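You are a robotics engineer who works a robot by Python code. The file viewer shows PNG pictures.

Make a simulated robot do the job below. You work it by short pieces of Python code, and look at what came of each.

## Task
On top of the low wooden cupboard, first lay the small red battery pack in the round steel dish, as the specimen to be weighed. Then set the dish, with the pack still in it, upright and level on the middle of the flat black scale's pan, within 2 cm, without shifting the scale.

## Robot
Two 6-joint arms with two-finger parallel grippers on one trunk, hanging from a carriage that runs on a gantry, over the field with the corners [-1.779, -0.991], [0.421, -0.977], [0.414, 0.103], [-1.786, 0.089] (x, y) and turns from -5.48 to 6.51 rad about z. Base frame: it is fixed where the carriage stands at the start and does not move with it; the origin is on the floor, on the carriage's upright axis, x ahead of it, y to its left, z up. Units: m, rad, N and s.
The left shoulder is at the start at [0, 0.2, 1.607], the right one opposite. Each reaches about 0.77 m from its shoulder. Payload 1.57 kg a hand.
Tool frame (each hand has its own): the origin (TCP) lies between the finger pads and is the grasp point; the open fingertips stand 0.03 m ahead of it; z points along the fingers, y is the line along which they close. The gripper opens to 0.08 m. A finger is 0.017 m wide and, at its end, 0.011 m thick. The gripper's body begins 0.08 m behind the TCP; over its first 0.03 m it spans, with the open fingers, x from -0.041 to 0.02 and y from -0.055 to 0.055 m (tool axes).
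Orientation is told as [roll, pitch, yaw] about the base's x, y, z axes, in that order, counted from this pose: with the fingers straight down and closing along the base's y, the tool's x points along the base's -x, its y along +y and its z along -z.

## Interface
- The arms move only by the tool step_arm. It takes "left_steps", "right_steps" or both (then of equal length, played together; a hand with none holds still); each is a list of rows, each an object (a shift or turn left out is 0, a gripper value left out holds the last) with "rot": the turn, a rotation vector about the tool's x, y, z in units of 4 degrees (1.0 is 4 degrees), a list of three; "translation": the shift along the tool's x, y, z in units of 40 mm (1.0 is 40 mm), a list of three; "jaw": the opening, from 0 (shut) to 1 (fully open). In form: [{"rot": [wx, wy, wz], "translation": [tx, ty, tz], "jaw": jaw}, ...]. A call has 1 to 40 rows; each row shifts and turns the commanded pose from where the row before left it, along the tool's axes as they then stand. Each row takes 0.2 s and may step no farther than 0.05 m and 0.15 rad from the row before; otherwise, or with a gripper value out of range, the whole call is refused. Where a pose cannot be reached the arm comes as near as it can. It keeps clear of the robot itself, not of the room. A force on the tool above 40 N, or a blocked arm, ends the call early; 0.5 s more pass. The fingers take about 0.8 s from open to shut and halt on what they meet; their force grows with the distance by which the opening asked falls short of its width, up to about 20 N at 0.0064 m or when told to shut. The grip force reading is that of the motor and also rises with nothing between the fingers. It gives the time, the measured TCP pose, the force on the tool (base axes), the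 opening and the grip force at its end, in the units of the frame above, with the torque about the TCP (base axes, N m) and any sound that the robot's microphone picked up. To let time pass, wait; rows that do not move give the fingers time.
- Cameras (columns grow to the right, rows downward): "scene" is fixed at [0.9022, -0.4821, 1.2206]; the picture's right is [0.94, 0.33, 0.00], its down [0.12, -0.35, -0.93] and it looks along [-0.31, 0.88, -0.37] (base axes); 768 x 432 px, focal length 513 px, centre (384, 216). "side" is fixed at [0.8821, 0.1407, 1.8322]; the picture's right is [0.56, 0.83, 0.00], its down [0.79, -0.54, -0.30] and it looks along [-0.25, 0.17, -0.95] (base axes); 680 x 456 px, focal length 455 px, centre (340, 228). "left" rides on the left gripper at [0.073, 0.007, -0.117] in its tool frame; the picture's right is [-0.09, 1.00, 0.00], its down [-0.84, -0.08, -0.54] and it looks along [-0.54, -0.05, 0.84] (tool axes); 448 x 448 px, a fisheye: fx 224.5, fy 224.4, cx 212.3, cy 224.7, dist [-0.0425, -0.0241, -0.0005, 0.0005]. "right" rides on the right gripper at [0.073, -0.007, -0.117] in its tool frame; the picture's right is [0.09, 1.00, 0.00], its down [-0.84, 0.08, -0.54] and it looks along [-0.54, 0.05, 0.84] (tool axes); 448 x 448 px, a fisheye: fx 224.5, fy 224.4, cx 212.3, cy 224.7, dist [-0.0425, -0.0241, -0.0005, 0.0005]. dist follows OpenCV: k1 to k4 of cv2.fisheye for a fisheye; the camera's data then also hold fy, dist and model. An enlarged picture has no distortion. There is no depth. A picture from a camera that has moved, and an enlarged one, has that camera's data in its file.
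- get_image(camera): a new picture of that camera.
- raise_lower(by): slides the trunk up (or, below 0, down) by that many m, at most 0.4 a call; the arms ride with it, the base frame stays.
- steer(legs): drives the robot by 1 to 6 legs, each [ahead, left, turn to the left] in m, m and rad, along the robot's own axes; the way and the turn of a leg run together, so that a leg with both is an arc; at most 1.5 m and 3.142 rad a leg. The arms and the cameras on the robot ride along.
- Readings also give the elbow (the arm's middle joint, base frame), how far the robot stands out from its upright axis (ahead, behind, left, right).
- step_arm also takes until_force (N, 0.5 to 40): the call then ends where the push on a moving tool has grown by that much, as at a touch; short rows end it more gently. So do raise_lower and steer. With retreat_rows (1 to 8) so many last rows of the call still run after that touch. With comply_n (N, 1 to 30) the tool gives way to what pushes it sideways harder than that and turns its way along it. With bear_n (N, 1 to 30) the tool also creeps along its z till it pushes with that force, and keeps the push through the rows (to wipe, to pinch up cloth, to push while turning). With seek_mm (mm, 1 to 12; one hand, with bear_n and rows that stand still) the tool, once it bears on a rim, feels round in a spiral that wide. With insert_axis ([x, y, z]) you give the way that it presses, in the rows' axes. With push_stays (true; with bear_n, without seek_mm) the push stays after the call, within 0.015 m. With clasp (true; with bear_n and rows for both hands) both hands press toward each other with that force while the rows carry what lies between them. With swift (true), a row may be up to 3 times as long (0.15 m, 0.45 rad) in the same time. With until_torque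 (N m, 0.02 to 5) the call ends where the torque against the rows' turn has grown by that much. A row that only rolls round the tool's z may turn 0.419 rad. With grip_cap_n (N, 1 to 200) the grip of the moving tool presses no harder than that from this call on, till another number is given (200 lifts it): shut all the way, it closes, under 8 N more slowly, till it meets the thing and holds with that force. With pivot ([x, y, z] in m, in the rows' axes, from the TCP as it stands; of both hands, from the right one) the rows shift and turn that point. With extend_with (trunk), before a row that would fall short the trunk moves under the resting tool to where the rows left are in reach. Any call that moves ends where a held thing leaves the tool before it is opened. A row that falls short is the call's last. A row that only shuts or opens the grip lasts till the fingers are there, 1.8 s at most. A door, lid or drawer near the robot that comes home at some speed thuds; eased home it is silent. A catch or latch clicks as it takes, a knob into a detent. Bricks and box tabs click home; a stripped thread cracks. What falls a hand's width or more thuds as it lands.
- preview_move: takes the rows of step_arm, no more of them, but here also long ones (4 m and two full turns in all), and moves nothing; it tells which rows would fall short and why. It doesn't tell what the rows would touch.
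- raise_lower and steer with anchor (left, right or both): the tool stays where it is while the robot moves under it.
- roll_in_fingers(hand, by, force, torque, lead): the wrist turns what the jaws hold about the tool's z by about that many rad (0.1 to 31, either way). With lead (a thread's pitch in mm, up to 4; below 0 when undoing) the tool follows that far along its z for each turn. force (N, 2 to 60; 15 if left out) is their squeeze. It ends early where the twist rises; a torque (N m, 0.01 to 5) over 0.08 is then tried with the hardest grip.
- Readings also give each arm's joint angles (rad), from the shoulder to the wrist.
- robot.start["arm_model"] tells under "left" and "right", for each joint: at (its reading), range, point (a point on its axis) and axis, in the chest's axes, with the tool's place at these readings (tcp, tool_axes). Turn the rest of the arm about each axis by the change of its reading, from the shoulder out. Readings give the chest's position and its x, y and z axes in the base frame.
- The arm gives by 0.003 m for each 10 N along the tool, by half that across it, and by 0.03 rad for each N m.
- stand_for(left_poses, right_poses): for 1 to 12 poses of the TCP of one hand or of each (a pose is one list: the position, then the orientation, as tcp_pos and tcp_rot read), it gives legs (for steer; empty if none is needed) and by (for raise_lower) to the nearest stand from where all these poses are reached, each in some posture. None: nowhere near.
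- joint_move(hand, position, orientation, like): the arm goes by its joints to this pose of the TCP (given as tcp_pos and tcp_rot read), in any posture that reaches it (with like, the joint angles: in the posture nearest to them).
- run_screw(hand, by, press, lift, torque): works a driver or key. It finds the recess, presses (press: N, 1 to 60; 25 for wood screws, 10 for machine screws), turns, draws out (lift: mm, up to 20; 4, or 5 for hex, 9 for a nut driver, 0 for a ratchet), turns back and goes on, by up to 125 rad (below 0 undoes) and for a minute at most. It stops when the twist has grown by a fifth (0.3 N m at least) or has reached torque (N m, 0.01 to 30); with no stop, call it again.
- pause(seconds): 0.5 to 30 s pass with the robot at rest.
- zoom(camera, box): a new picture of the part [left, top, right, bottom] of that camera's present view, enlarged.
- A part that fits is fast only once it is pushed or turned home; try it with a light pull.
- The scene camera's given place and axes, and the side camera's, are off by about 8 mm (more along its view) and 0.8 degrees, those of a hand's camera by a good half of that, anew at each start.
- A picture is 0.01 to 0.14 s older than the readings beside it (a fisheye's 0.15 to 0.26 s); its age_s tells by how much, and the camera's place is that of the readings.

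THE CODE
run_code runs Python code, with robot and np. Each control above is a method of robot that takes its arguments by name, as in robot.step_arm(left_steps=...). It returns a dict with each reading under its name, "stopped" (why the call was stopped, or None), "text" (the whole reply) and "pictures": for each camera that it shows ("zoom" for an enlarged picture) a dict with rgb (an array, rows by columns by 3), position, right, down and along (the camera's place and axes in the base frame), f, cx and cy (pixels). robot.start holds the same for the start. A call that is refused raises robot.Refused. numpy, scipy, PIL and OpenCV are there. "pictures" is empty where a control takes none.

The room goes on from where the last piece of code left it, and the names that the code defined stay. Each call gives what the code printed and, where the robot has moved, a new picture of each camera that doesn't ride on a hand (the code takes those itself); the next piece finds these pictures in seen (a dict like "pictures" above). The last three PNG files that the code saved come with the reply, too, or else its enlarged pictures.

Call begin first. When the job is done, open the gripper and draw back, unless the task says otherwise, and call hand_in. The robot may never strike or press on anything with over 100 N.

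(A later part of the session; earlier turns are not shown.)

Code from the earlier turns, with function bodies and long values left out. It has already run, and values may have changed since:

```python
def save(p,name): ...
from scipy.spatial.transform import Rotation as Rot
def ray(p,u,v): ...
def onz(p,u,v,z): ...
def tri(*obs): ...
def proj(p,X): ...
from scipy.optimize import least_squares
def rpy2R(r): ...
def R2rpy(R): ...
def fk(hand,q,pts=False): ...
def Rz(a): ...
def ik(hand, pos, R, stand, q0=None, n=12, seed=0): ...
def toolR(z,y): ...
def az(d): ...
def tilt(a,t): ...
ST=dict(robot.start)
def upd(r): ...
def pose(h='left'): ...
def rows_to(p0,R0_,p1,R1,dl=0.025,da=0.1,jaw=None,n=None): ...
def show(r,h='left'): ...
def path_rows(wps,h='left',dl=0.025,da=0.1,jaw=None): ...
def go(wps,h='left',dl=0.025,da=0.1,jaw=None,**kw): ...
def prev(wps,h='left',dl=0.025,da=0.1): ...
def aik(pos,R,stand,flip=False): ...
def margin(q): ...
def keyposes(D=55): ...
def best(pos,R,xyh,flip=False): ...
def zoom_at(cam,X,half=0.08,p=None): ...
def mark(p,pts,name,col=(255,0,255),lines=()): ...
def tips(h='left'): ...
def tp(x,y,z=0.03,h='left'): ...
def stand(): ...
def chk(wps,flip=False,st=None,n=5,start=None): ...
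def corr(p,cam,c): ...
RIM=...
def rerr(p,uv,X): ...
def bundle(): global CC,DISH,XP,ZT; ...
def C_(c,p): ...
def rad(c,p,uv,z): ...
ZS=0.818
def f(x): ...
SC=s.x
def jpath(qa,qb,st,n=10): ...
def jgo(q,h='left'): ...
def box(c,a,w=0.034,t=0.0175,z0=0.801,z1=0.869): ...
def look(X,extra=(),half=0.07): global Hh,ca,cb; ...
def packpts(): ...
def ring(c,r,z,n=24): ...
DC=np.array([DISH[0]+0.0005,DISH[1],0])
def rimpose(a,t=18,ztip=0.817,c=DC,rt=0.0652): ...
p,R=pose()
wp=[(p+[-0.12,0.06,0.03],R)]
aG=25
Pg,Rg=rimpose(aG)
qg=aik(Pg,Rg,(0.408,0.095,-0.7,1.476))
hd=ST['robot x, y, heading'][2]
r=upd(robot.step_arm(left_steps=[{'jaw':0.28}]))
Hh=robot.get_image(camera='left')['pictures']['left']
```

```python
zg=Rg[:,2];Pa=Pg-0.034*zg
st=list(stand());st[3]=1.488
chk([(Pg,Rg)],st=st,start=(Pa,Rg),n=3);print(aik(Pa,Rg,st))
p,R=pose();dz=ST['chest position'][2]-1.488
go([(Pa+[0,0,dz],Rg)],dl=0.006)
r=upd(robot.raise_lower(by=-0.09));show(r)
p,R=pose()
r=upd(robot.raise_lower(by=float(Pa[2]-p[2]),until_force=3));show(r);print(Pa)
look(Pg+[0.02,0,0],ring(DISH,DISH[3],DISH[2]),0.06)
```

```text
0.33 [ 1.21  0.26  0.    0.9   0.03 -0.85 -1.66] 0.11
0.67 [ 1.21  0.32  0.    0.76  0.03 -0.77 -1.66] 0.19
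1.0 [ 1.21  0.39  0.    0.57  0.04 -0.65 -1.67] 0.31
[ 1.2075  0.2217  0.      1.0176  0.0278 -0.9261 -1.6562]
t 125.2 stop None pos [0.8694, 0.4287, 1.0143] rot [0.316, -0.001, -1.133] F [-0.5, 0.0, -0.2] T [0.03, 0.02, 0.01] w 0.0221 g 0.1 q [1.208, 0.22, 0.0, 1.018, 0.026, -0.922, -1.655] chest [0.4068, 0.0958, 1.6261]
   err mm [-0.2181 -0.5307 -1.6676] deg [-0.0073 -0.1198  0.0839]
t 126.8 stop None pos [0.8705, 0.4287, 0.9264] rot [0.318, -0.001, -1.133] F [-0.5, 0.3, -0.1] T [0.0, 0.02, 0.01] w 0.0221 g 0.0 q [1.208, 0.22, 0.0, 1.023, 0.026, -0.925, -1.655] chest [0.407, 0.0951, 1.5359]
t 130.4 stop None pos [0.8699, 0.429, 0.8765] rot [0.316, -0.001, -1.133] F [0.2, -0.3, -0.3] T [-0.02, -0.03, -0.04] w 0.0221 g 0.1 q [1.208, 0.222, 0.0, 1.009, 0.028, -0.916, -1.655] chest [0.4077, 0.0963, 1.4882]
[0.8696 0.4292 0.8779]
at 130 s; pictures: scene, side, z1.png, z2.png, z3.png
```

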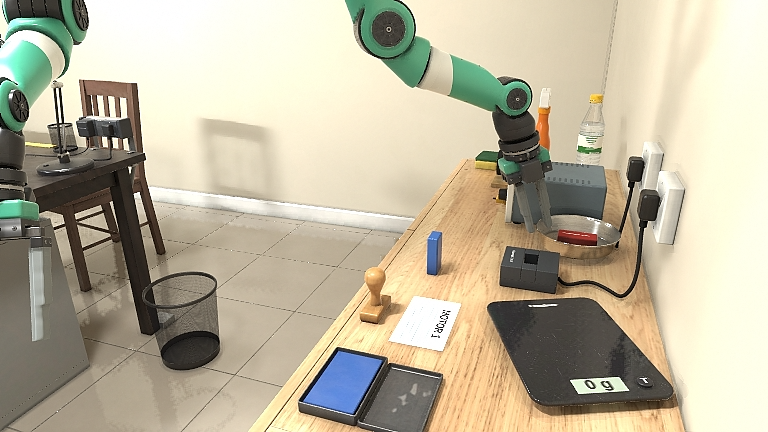

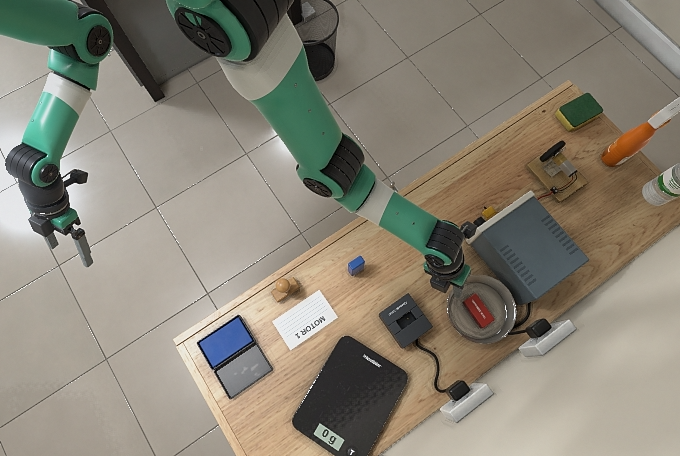

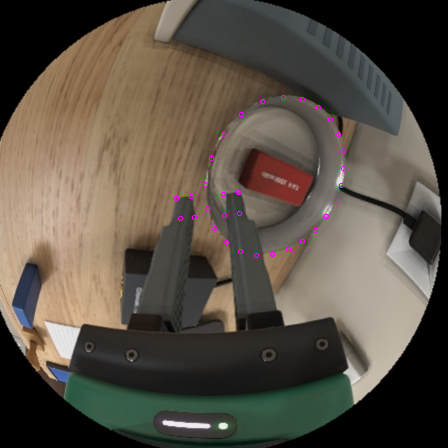

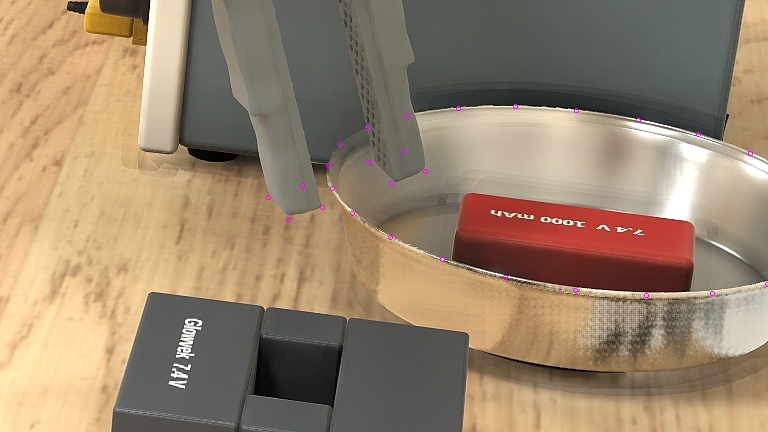

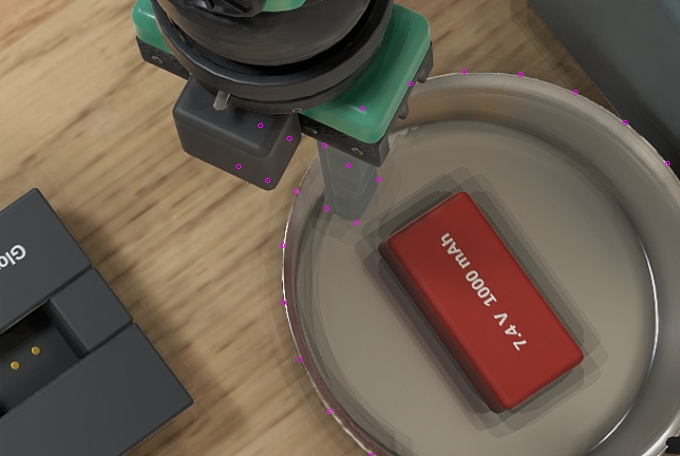

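```python
go([(Pg,Rg)],dl=0.002,until_force=3)
look(Pg+[0.02,0,-0.01],ring(DISH,DISH[3],DISH[2]),0.06)
hz=robot.zoom(camera='left',box=[160,150,280,270])['pictures']['zoom'];save(hz,'z1.png')
```

```text
t 134.4 stop None pos [0.8783, 0.4331, 0.8472] rot [0.316, -0.001, -1.133] F [0.7, -1.0, 0.8] T [-0.02, -0.03, -0.03] w 0.0221 g 0.0 q [1.204, 0.382, 0.0, 0.593, 0.033, -0.66, -1.662] chest [0.4065, 0.096, 1.4886]
   err mm [-0.8403 -0.571   1.6683] deg [-0.0073 -0.1198  0.0839]
at 134 s; pictures: scene, side, z2.png, z3.png, z1.png
```

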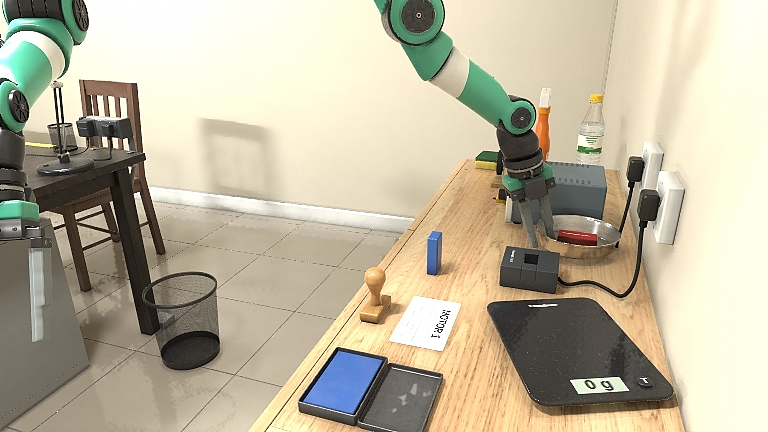

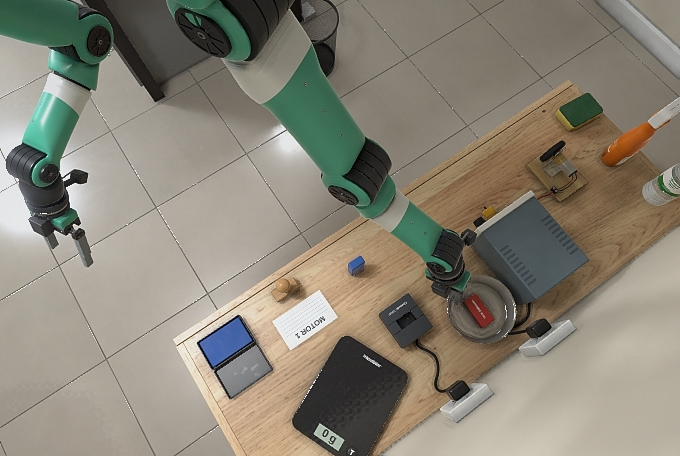

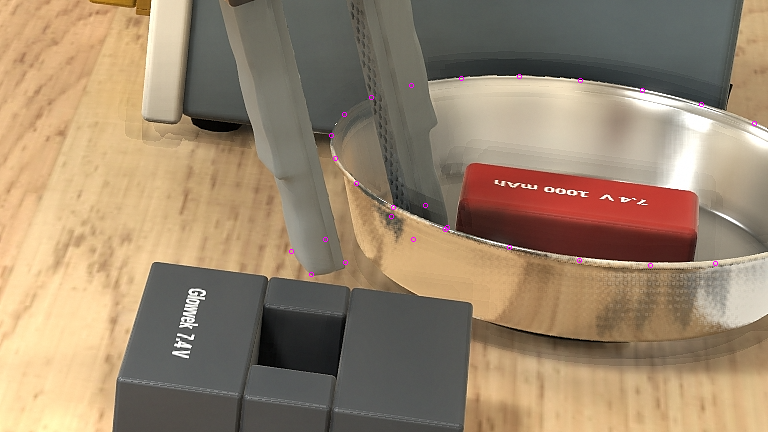

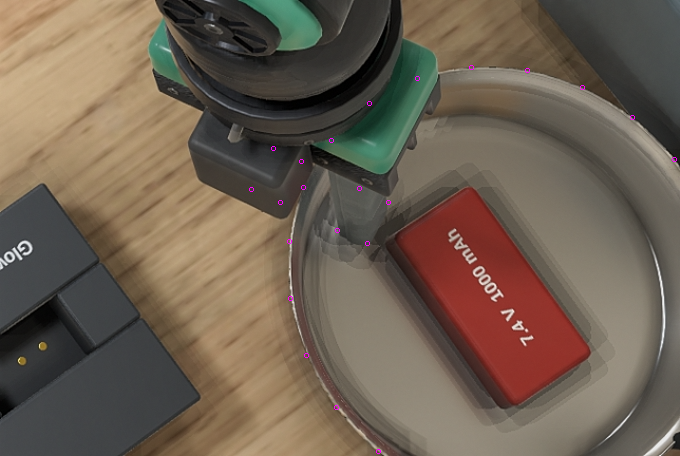

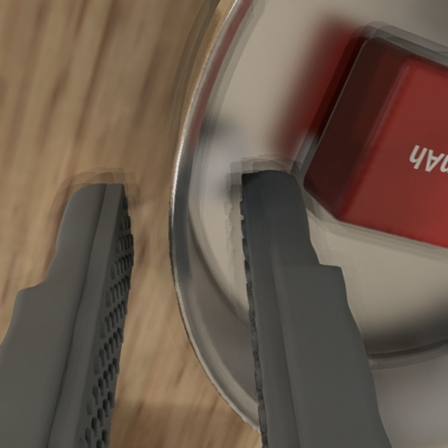

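```python
r=upd(robot.raise_lower(by=-0.002,until_force=3));show(r)
r=upd(robot.step_arm(left_steps=[{'jaw':0.22},{'jaw':0.16},{'jaw':0.11},{'jaw':0.06},{'jaw':0.0},{},{},{}],grip_cap_n=200));show(r)
G3=pose()
r=upd(robot.pause(seconds=0.6));show(r)
r=upd(robot.raise_lower(by=0.012));show(r)
r=upd(robot.pause(seconds=0.8));show(r)
p,R=pose();dz=p[2]-G3[0][2]
look(DC+[0,0,0.84],ring(DISH,DISH[3],DISH[2]+dz),0.085)
```

```text
t 135.2 stop None pos [0.878, 0.4329, 0.8436] rot [0.316, -0.001, -1.133] F [-0.8, 0.0, -0.1] T [-0.01, 0.01, 0.04] w 0.0221 g 0.0 q [1.204, 0.38, 0.0, 0.597, 0.033, -0.663, -1.662] chest [0.4062, 0.0958, 1.4848]
t 137.2 stop None pos [0.8784, 0.4345, 0.8449] rot [0.326, 0.0, -1.133] F [-2.5, 1.1, 4.3] T [0.16, -0.37, 0.16] w 0.0048 g 19.1 q [1.208, 0.374, 0.0, 0.607, 0.038, -0.656, -1.669] chest [0.406, 0.0961, 1.4848]
t 137.8 stop None pos [0.8784, 0.4345, 0.8449] rot [0.326, 0.0, -1.133] F [-3.1, 1.7, 4.0] T [0.17, -0.41, 0.18] w 0.0046 g 20.0 q [1.208, 0.374, 0.0, 0.607, 0.038, -0.656, -1.669] chest [0.4061, 0.0961, 1.4848]
t 138.9 stop None pos [0.8776, 0.4337, 0.8564] rot [0.301, 0.0, -1.139] F [-0.8, -0.1, -3.7] T [-0.05, 0.23, -0.02] w 0.0045 g 20.1 q [1.208, 0.38, 0.0, 0.613, 0.035, -0.691, -1.672] chest [0.4073, 0.0957, 1.4958]
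t 139.7 stop None pos [0.8774, 0.4332, 0.8563] rot [0.311, -0.002, -1.139] F [0.0, -0.1, -3.1] T [-0.11, 0.24, -0.03] w 0.0045 g 19.9 q [1.208, 0.37, 0.0, 0.627, 0.038, -0.688, -1.676] chest [0.4073, 0.0957, 1.4959]
at 140 s; pictures: scene, side, z1.png, z2.png, z3.png
```

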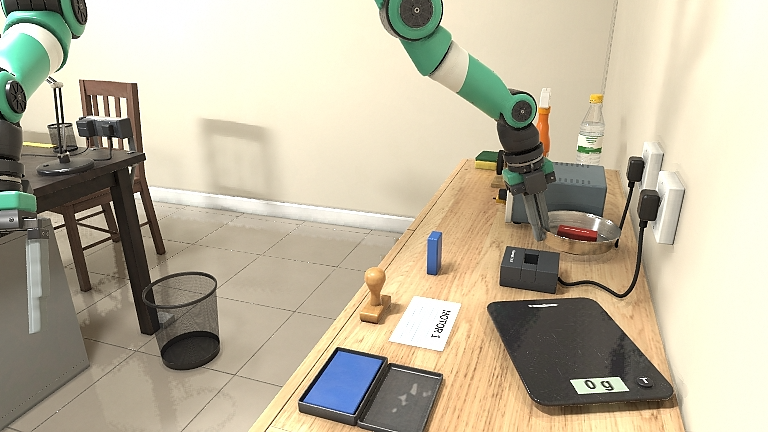

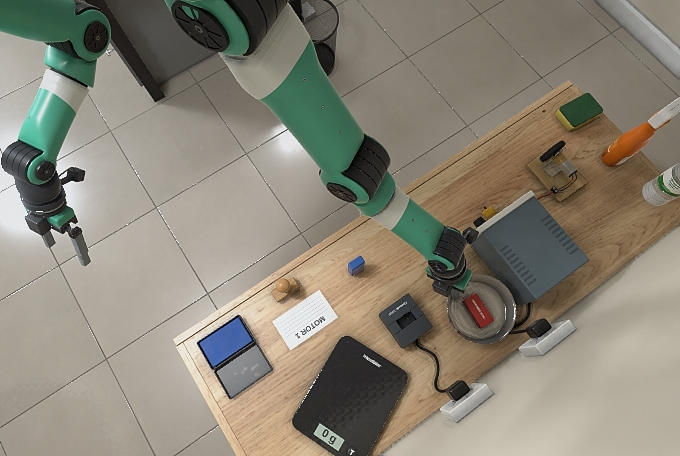

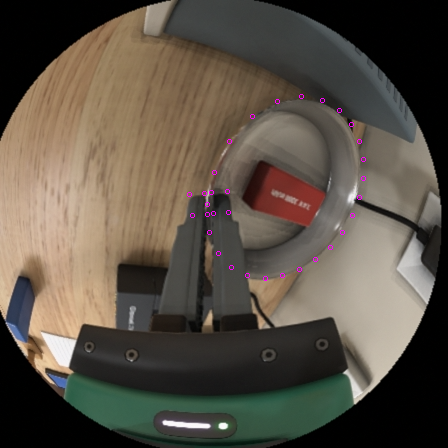

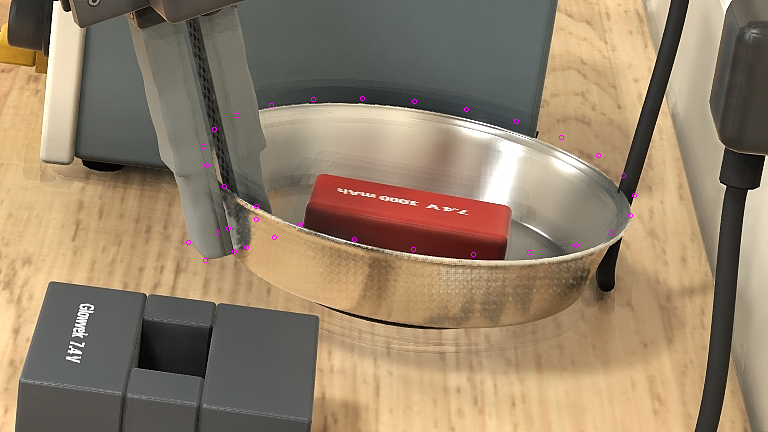

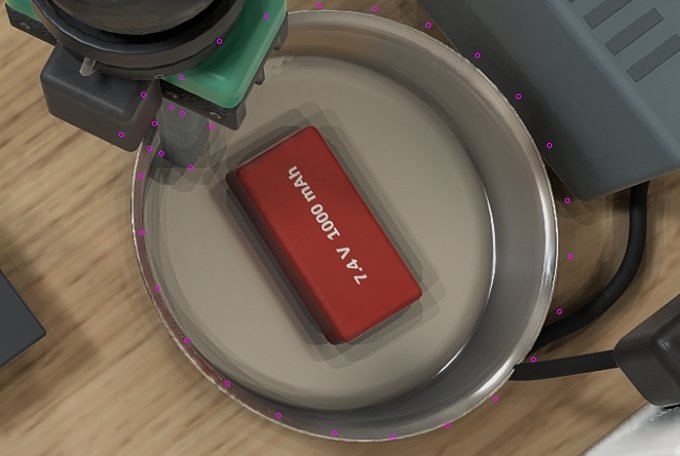

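```python
r=upd(robot.raise_lower(by=0.015));show(r)
r=upd(robot.pause(seconds=1.0));show(r)
ca=zoom_at('scene',DC+[0,0,0.855],0.06);cb=zoom_at('side',DC+[0,0,0.86],0.09)
hz=robot.zoom(camera='left',box=[180,90,380,290])['pictures']['zoom']
save(ca,'z1.png');save(cb,'z2.png');save(hz,'z3.png')
```

```text
t 140.5 stop None pos [0.8769, 0.4316, 0.8711] rot [0.309, -0.001, -1.14] F [0.1, -0.2, -4.2] T [-0.13, 0.21, 0.05] w 0.0045 g 20.6 q [1.208, 0.387, 0.0, 0.585, 0.04, -0.663, -1.676] chest [0.4062, 0.0957, 1.5148]
t 141.5 stop None pos [0.877, 0.4316, 0.8712] rot [0.309, -0.001, -1.14] F [0.0, -0.2, -3.5] T [-0.05, 0.23, 0.01] w 0.0045 g 19.7 q [1.208, 0.386, 0.0, 0.588, 0.04, -0.667, -1.676] chest [0.4061, 0.0957, 1.5147]
at 142 s; pictures: scene, side, z1.png, z2.png, z3.png
```

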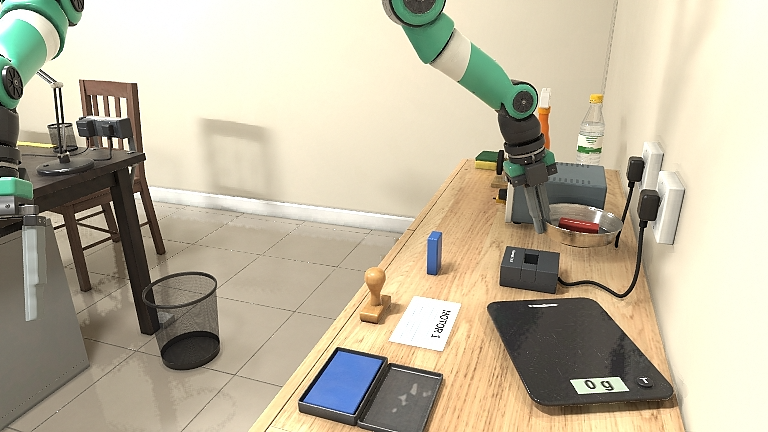

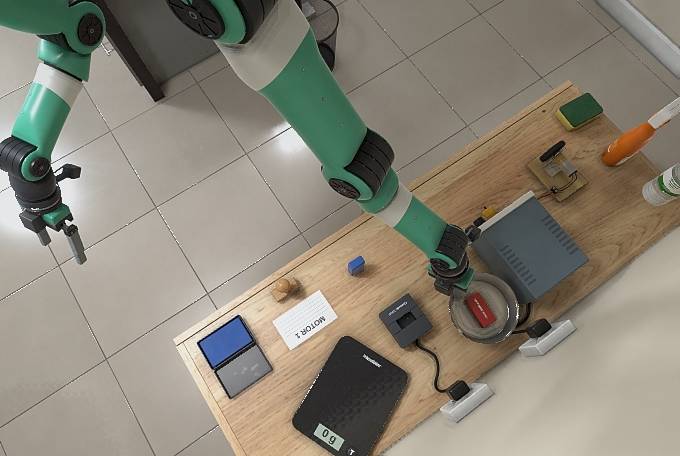

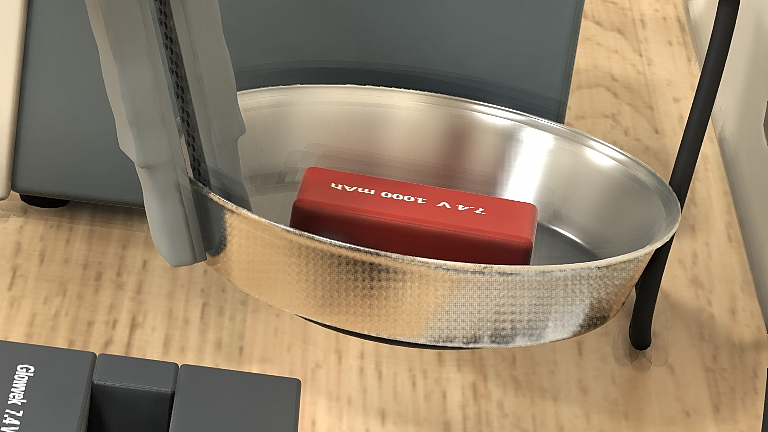

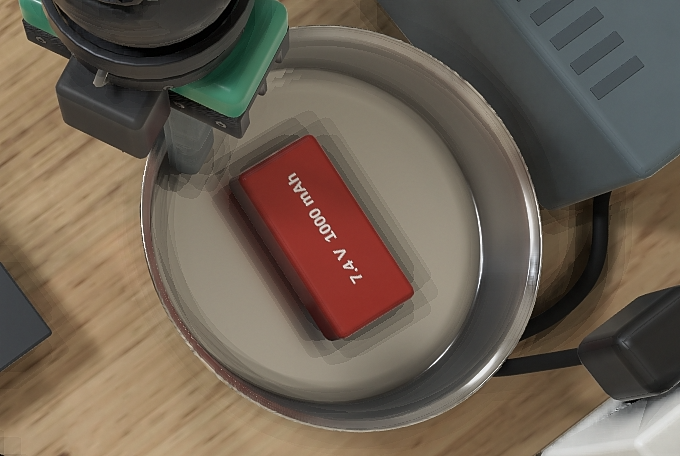

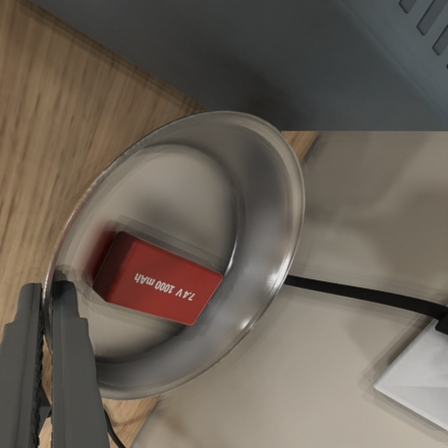

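```python
def fitrim(obs,c0):
    def f(x):
        n=np.array([x[3],x[4],1.]);n/=np.linalg.norm(n);a=np.cross([0,1,0],n);a/=np.linalg.norm(a);b=np.cross(n,a)
        t=np.linspace(0,2*np.pi,1441)[:,None];P=x[:3]+DISH[3]*(np.cos(t)*a+np.sin(t)*b);res=[]
        for c,p,uvs in obs:
            q=C_(c,p)
            for uv in uvs:
                o,d=ray(q,*uv);X=o+d*((x[:3]-o)@n)/(d@n);v=X-x[:3];rr=np.linalg.norm(v);T=np.cross(n,v/rr);m_=np.cross(T,d);m_/=np.linalg.norm(m_)
                res.append((rr-DISH[3])*abs(m_@v/rr))
        return np.array(res)
    s=least_squares(f,np.r_[c0,0,0]);n=np.array([s.x[3],s.x[4],1.]);n/=np.linalg.norm(n)
    print('centre',s.x[:3],'tilt deg',np.degrees(np.arccos(n[2])),'toward az',np.degrees(np.arctan2(n[1],n[0])),'rms mm',1000*np.sqrt(np.mean(s.fun**2)))
    return s.x[:3],n
obs=[('scene',ca,[(240,91),(330,84),(430,92),(530,115),(620,152),(681,212),(650,250),(580,267),(500,270),(400,260),(300,237),(220,202)]),
('side',cb,[(139,220),(148,160),(330,26),(420,47),(495,112),(541,220),(530,315),(490,378),(430,419),(350,432),(260,408),(180,338)])]
c3,n3=fitrim(obs,[0.946,0.465,0.86])
c3b,n3b=fitrim(obs+[('left',hz,[(220,111),(280,131),(305,200),(290,270),(240,342),(180,385),(125,398),(150,132),(90,185),(55,250)])],[0.946,0.465,0.86])
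fitrim(RIM[1:],[0.946,0.465,0.84])
p,R=pose();Drel=R.T@(c3-p);Nrel=R.T@n3;print(Drel,Nrel)
```

```text
centre [0.9458 0.4618 0.8656] tilt deg 1.9708690587152857 toward az -0.3093476521073197 rms mm 0.29975352914026615
centre [0.9456 0.4626 0.8651] tilt deg 1.5565937749158472 toward az -4.614914628281096 rms mm 0.5525372716907931
centre [0.946  0.4652 0.8407] tilt deg 0.6844550119256467 toward az -161.95793729224678 rms mm 0.4333345360786217
[-0.0013  0.0699  0.0282] [-0.0155  0.3336 -0.9426]
at 142 s; pictures: none, as the robot has not moved
```

```python
def drive(dx,dy,**kw):
    h=ST['robot x, y, heading'][2]
    r=upd(robot.steer(legs=[[float(dx*np.cos(h)+dy*np.sin(h)),float(-dx*np.sin(h)+dy*np.cos(h)),0]],**kw));show(r);print(ST['robot x, y, heading']);return r
def dishnow():
    p,R=pose();return p+R@Drel,R@Nrel
drive(-0.035,-0.008)
p,R=pose()
Rlv=Rot.from_rotvec([0,-np.radians(2.3),0]).as_matrix()@R
go([(p+[0,0,0.006],Rlv)],dl=0.002,da=0.01)
r=upd(robot.raise_lower(by=0.035));show(r)
c,n=dishnow();print(c,n)
look(c,ring(c,DISH[3],c[2]),0.1)
```

```text
t 142.7 stop None pos [0.8425, 0.4253, 0.8721] rot [0.309, -0.001, -1.14] F [-0.6, -0.7, -4.4] T [-0.1, 0.26, 0.04] w 0.0045 g 19.9 q [1.208, 0.386, 0.0, 0.588, 0.04, -0.665, -1.676] chest [0.3719, 0.0868, 1.5151]
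[0.3717, 0.09, -0.7]
t 144.8 stop None pos [0.8431, 0.4262, 0.8771] rot [0.34, -0.016, -1.142] F [-1.1, -0.6, -4.6] T [-0.1, 0.27, -0.03] w 0.0045 g 20.3 q [1.22, 0.328, 0.0, 0.709, 0.068, -0.698, -1.703] chest [0.3717, 0.0868, 1.5151]
   err mm [ 0.6  0.9 -1. ] deg [-0.0391  0.3273 -0.1003]
t 145.9 stop None pos [0.843, 0.4267, 0.9126] rot [0.34, -0.014, -1.142] F [-0.5, 0.7, -3.8] T [-0.13, 0.24, 0.01] w 0.0045 g 20.0 q [1.218, 0.321, 0.0, 0.728, 0.068, -0.71, -1.702] chest [0.371, 0.088, 1.5487]
[0.912  0.4568 0.9093] [ 0.0008 -0.0013  1.    ]
at 146 s; pictures: scene, side, z1.png, z2.png, z3.png
```

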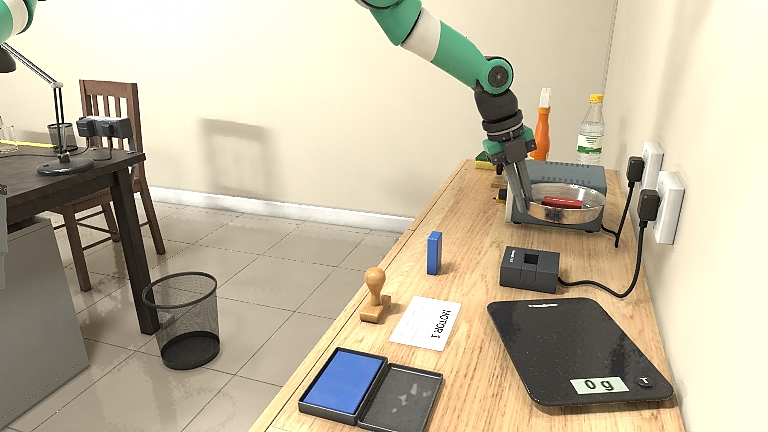

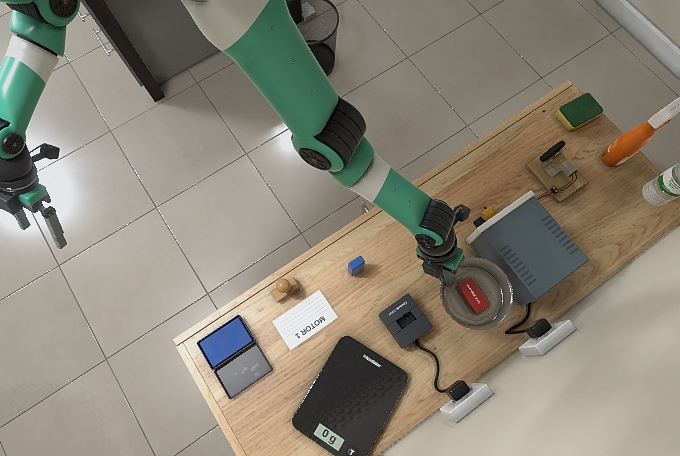

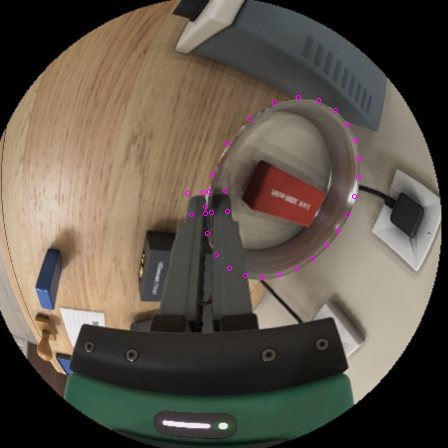

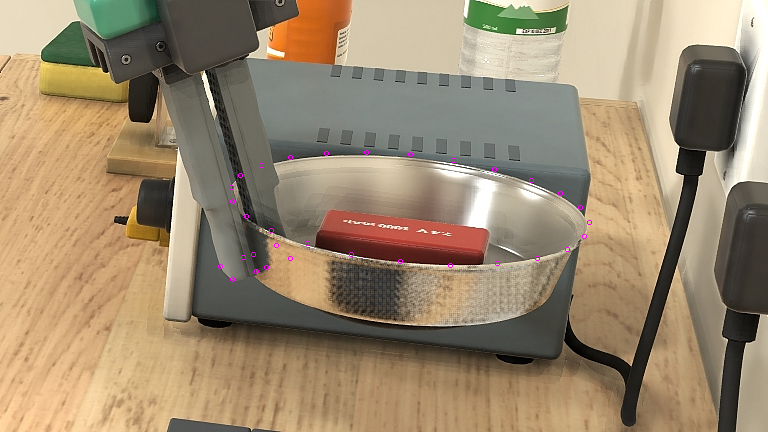

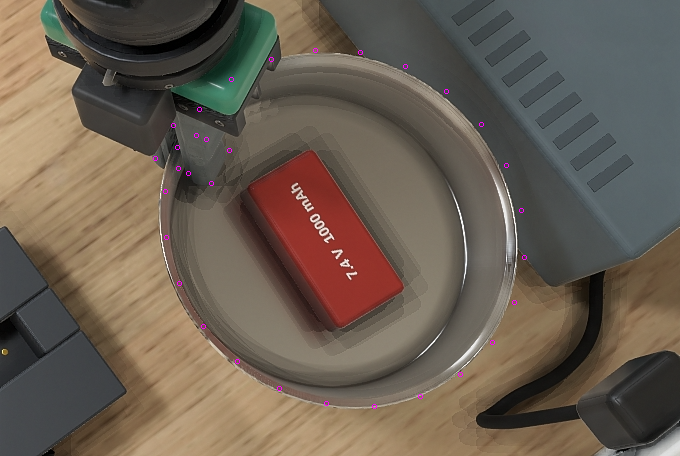

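```python
for k in range(3):
    c,n=dishnow()
    r=drive(0.912-c[0],(SC[1]-c[1])/(3-k))
    if r['stopped'] or r['left_contact_force'][2]>-1.5: break
c,n=dishnow();print(c,n)
look(c,ring(c,DISH[3],c[2]),0.1)
```

```text
t 147.3 stop None pos [0.8446, 0.3152, 0.9133] rot [0.34, -0.016, -1.142] F [0.5, 0.2, -2.4] T [-0.1, 0.28, 0.0] w 0.0045 g 20.4 q [1.22, 0.321, 0.0, 0.73, 0.068, -0.712, -1.702] chest [0.374, -0.023, 1.5477]
[0.3767, -0.0213, -0.699]
t 148.8 stop None pos [0.8425, 0.2061, 0.9131] rot [0.34, -0.014, -1.142] F [0.4, 0.4, -3.5] T [-0.11, 0.21, 0.0] w 0.0045 g 20.1 q [1.22, 0.316, 0.0, 0.738, 0.066, -0.716, -1.702] chest [0.3716, -0.1308, 1.5476]
[0.3694, -0.1289, -0.702]
t 150.2 stop None pos [0.8425, 0.0946, 0.9129] rot [0.34, -0.016, -1.142] F [0.9, -0.6, -3.7] T [-0.11, 0.2, -0.02] w 0.0045 g 20.2 q [1.22, 0.312, 0.0, 0.745, 0.068, -0.719, -1.702] chest [0.3718, -0.2426, 1.5469]
[0.373, -0.2426, -0.696]
[0.9115 0.1247 0.9096] [-0.      0.0005  1.    ]
at 150 s; pictures: scene, side, z1.png, z2.png, z3.png
```

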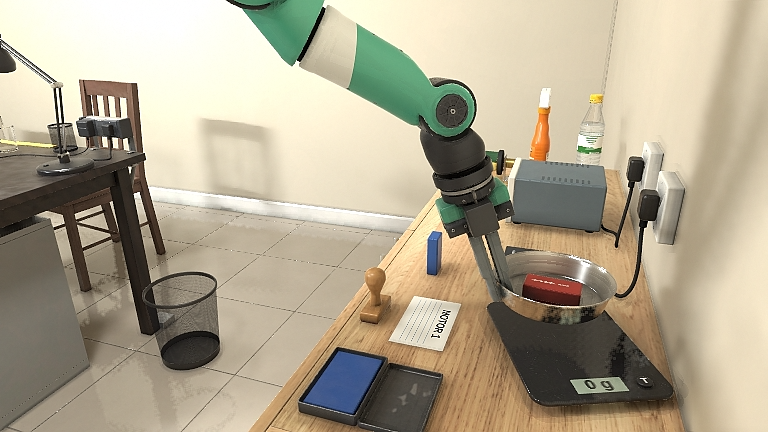

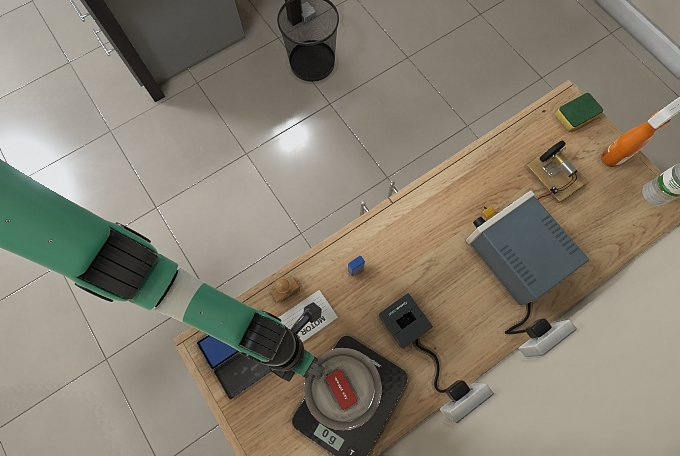

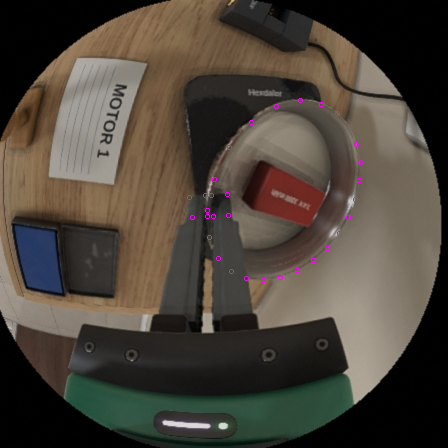

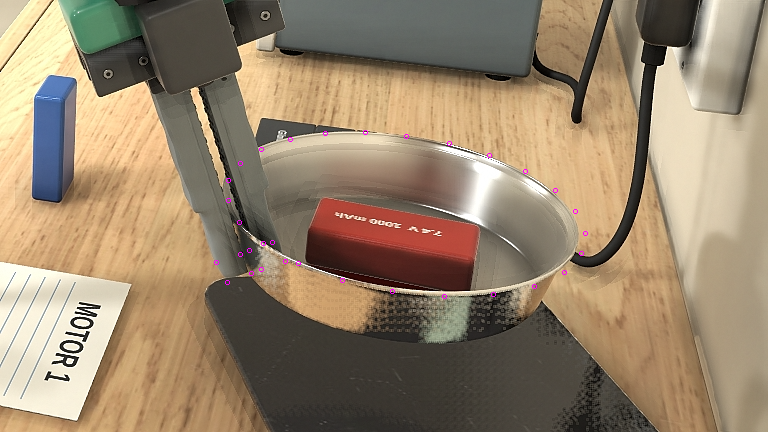

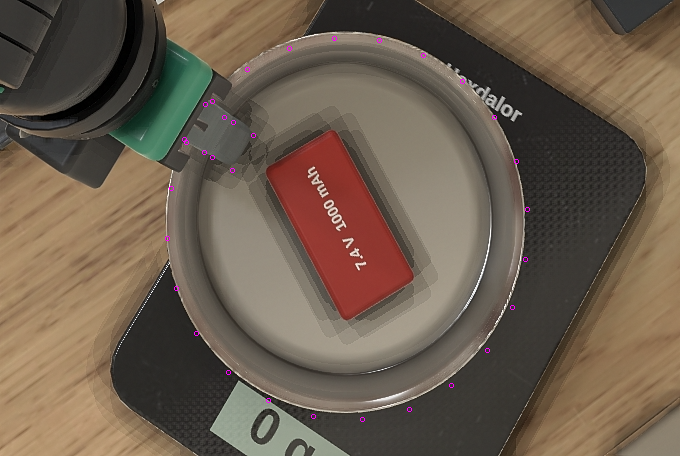

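```python
TG=SC[:2]+0.004*np.array([-np.sin(SC[2]),np.cos(SC[2])]);print(TG)
c,n=dishnow()
drive(TG[0]-(c[0]-0.003),TG[1]-(c[1]+0.001))
c,n=dishnow()
r=upd(robot.raise_lower(by=float(ZS+0.04+0.012-c[2]),until_force=2.5));show(r)
c,n=dishnow();print(c,n)
ca=zoom_at('scene',c,0.06);cb=zoom_at('side',c,0.1)
mark(C_('scene',ca),ring(c,DISH[3],c[2]),'z1.png');mark(C_('side',cb),ring(c,DISH[3],c[2]),'z2.png')
```

```text
[0.9371 0.1284]
t 151.3 stop None pos [0.8695, 0.0963, 0.9123] rot [0.34, -0.016, -1.142] F [-0.9, -0.6, -4.3] T [-0.09, 0.23, 0.01] w 0.0045 g 20.0 q [1.22, 0.307, 0.0, 0.752, 0.066, -0.721, -1.702] chest [0.4007, -0.2393, 1.5479]
[0.4024, -0.2395, -0.705]
t 154.4 stop None pos [0.8695, 0.0979, 0.8748] rot [0.34, -0.016, -1.142] F [0.7, 0.5, -3.5] T [-0.11, 0.23, 0.02] w 0.0045 g 20.5 q [1.218, 0.309, 0.0, 0.742, 0.068, -0.714, -1.702] chest [0.3993, -0.2401, 1.5104]
[0.9385 0.128  0.8715] [-0.      0.0005  1.    ]
at 154 s; pictures: scene, side, z1.png, z2.png
```

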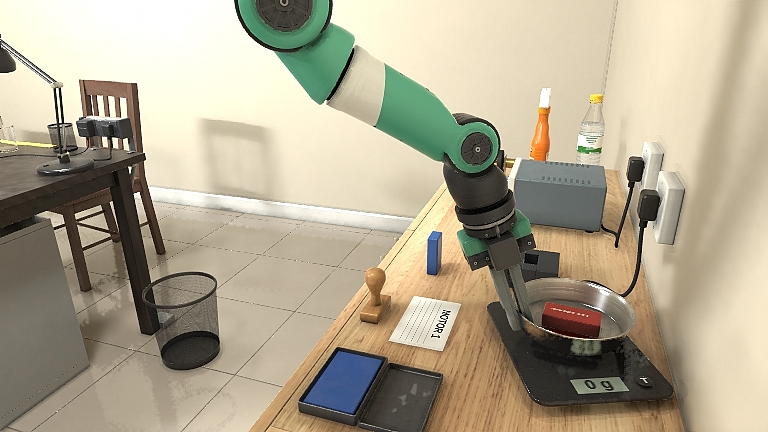

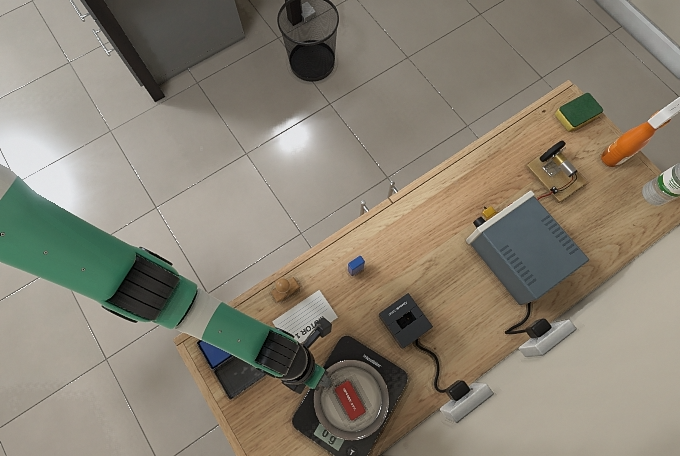

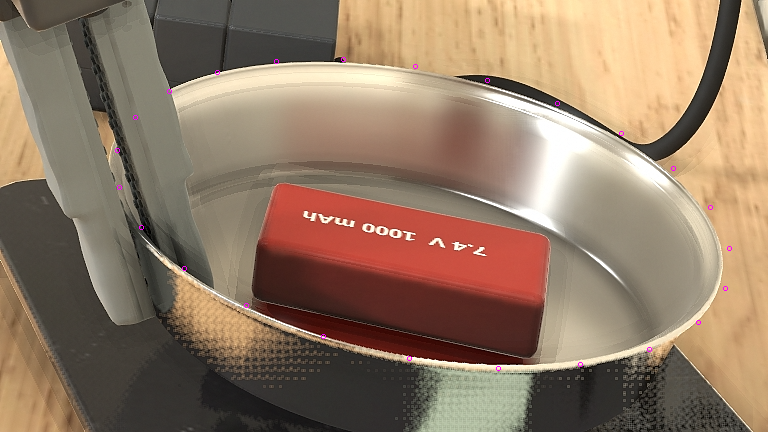

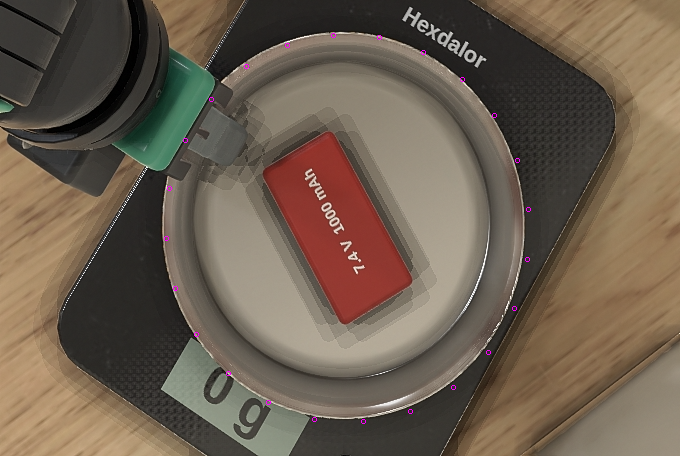

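```python
r=upd(robot.raise_lower(by=-0.009,until_force=2.5));show(r)
for k in range(6):
    r=upd(robot.pause(seconds=0.6));show(r)
    if r['left_contact_force'][2]>-1.6: break
    r=upd(robot.raise_lower(by=-0.002,until_force=2.5));show(r)
c,n=dishnow();print(c,n)
ca=zoom_at('scene',[0.95,0.11,0.83],0.075);save(ca,'z1.png')
```

```text
t 155.7 stop None pos [0.8685, 0.0968, 0.8655] rot [0.34, -0.014, -1.142] F [0.5, 0.5, -4.4] T [-0.11, 0.25, -0.02] w 0.0045 g 20.2 q [1.22, 0.311, 0.0, 0.738, 0.068, -0.71, -1.702] chest [0.4012, -0.239, 1.5006]
t 156.3 stop None pos [0.8687, 0.0968, 0.8655] rot [0.34, -0.016, -1.142] F [-1.0, 0.4, -4.5] T [-0.16, 0.23, -0.02] w 0.0045 g 20.3 q [1.22, 0.311, 0.0, 0.737, 0.068, -0.709, -1.702] chest [0.4012, -0.239, 1.5007]
t 156.9 stop None pos [0.8696, 0.0968, 0.8634] rot [0.34, -0.016, -1.142] F [0.4, 0.4, -3.5] T [-0.09, 0.2, 0.02] w 0.0045 g 19.2 q [1.22, 0.309, 0.0, 0.745, 0.066, -0.716, -1.702] chest [0.4004, -0.24, 1.5001]
t 157.6 stop None pos [0.8697, 0.0968, 0.8633] rot [0.34, -0.016, -1.142] F [-0.5, 0.4, -4.1] T [-0.08, 0.26, 0.0] w 0.0045 g 20.2 q [1.218, 0.309, 0.0, 0.744, 0.066, -0.714, -1.702] chest [0.4004, -0.24, 1.5001]
t 158.6 stop the force on the tool changed by as much as was asked; the commanded pose is now the measured one pos [0.8702, 0.0959, 0.8624] rot [0.34, -0.014, -1.142] F [0.1, 0.1, -4.3] T [-0.1, 0.21, -0.03] w 0.0045 g 20.3 q [1.218, 0.298, 0.0, 0.766, 0.066, -0.726, -1.7] chest [0.4, -0.238, 1.4971]
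t 159.2 stop None pos [0.8702, 0.0959, 0.8625] rot [0.34, -0.014, -1.142] F [0.2, -0.6, -4.1] T [-0.11, 0.25, -0.03] w 0.0045 g 20.3 q [1.218, 0.3, 0.0, 0.766, 0.066, -0.726, -1.7] chest [0.3999, -0.2381, 1.4971]
t 160.2 stop the force on the tool changed by as much as was asked; the commanded pose is now the measured one pos [0.87, 0.0957, 0.8623] rot [0.342, -0.014, -1.142] F [0.7, -0.3, -3.7] T [-0.03, 0.25, -0.02] w 0.0045 g 20.1 q [1.218, 0.297, 0.0, 0.768, 0.066, -0.724, -1.7] chest [0.4, -0.238, 1.497]
t 160.8 stop None pos [0.8699, 0.0957, 0.8623] rot [0.342, -0.014, -1.142] F [0.0, 0.0, -3.6] T [-0.1, 0.23, -0.04] w 0.0045 g 19.8 q [1.218, 0.297, 0.0, 0.768, 0.066, -0.726, -1.7] chest [0.4, -0.238, 1.4971]
t 161.7 stop the force on the tool changed by as much as was asked; the commanded pose is now the measured one pos [0.8697, 0.0955, 0.8622] rot [0.342, -0.014, -1.142] F [-0.4, -0.3, -2.7] T [-0.06, 0.19, -0.08] w 0.0045 g 19.8 q [1.218, 0.295, 0.0, 0.771, 0.066, -0.726, -1.7] chest [0.4, -0.238, 1.497]
t 162.3 stop None pos [0.8677, 0.0959, 0.8625] rot [0.342, -0.014, -1.142] F [1.3, -0.8, -2.7] T [-0.07, 0.22, -0.01] w 0.0045 g 19.9 q [1.218, 0.293, 0.0, 0.773, 0.066, -0.726, -1.7] chest [0.4, -0.238, 1.4971]
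t 163.3 stop the force on the tool changed by as much as was asked; the commanded pose is now the measured one pos [0.8675, 0.0957, 0.8624] rot [0.342, -0.014, -1.142] F [0.4, 0.6, -2.6] T [-0.02, 0.18, -0.02] w 0.0045 g 19.8 q [1.218, 0.291, 0.0, 0.777, 0.065, -0.728, -1.7] chest [0.4, -0.238, 1.497]
t 163.9 stop None pos [0.8673, 0.0956, 0.8624] rot [0.342, -0.014, -1.142] F [0.5, 0.0, -1.9] T [-0.08, 0.2, 0.02] w 0.0045 g 19.4 q [1.218, 0.291, 0.0, 0.777, 0.065, -0.728, -1.7] chest [0.4, -0.238, 1.4971]
t 164.9 stop the force on the tool changed by as much as was asked; the commanded pose is now the measured one pos [0.8678, 0.0964, 0.8624] rot [0.342, -0.014, -1.142] F [-0.8, 0.3, -2.9] T [-0.08, 0.21, 0.0] w 0.0045 g 20.2 q [1.218, 0.29, 0.0, 0.78, 0.065, -0.73, -1.7] chest [0.4, -0.238, 1.497]
[0.9368 0.1265 0.8592] [-0.001  -0.0021  1.    ]
at 165 s; pictures: scene, side, z1.png
```

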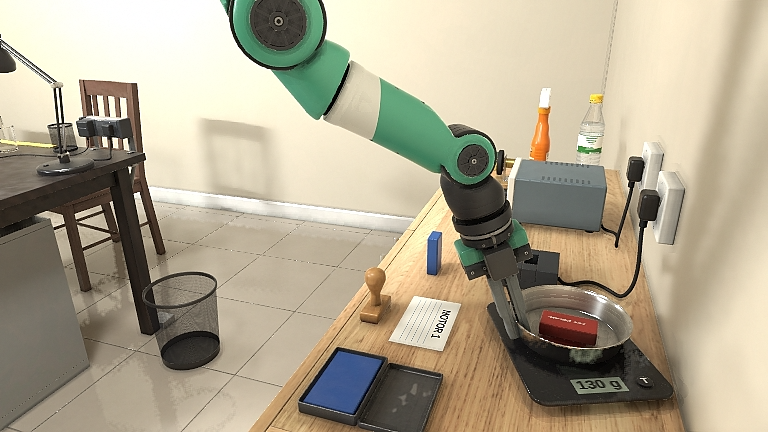

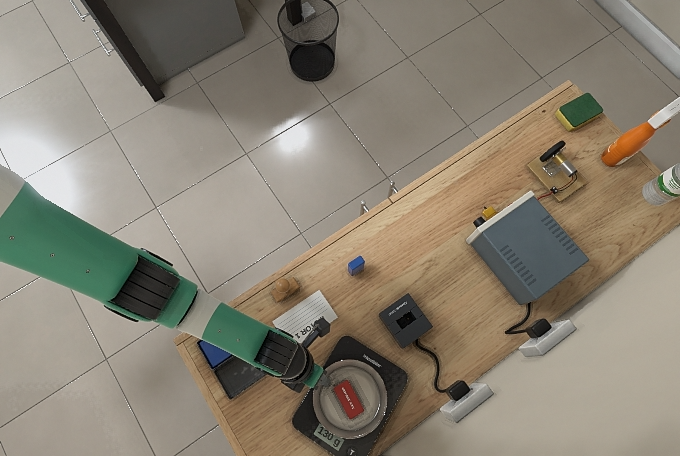

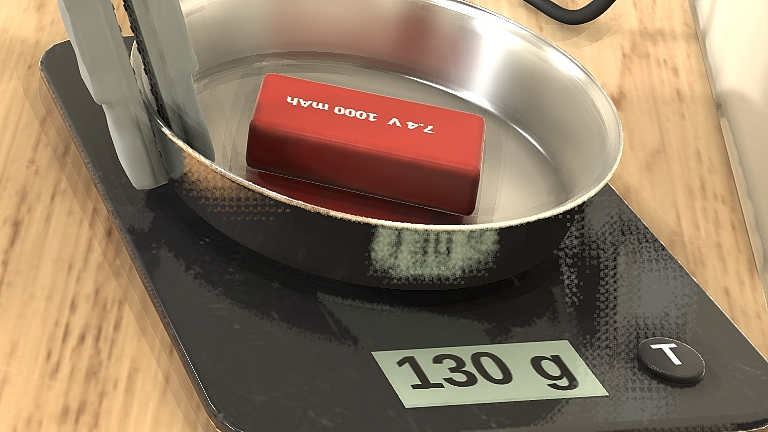

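```python
p,R=pose()
go([(p+[0,0,-0.0008],Rot.from_rotvec(np.radians(0.3)*az(115)).as_matrix()@R)],dl=0.0004)
r=upd(robot.pause(seconds=0.6));show(r)
r=upd(robot.step_arm(left_steps=[{'jaw':0.02},{'jaw':0.06},{'jaw':0.1},{'jaw':0.14},{'jaw':0.19},{'jaw':0.25},{},{}]));show(r)
c,n=dishnow()
look([0.94,0.115,0.84],ring(c,DISH[3],c[2]),0.09)
```

```text
t 166.0 stop None pos [0.8677, 0.0962, 0.8623] rot [0.341, -0.013, -1.14] F [-1.0, -1.0, 0.1] T [0.03, 0.11, 0.01] w 0.0045 g 20.0 q [1.216, 0.291, 0.0, 0.777, 0.059, -0.73, -1.691] chest [0.3999, -0.2381, 1.4972]
   err mm [-0.1 -0.2  0.7] deg [ 0.1553 -0.1958  0.1137]
t 166.6 stop None pos [0.8677, 0.0962, 0.8623] rot [0.341, -0.013, -1.14] F [-2.4, -2.5, 0.4] T [0.05, 0.12, 0.0] w 0.0045 g 20.1 q [1.216, 0.291, 0.0, 0.777, 0.059, -0.731, -1.693] chest [0.3999, -0.2381, 1.4971]
t 169.4 stop None pos [0.8678, 0.0962, 0.8623] rot [0.341, -0.013, -1.14] F [0.1, -0.2, -0.6] T [0.0, 0.02, 0.03] w 0.0202 g 0.0 q [1.215, 0.29, 0.0, 0.777, 0.059, -0.73, -1.693] chest [0.4, -0.238, 1.4971]
at 169 s; pictures: scene, side, z1.png, z2.png, z3.png
```

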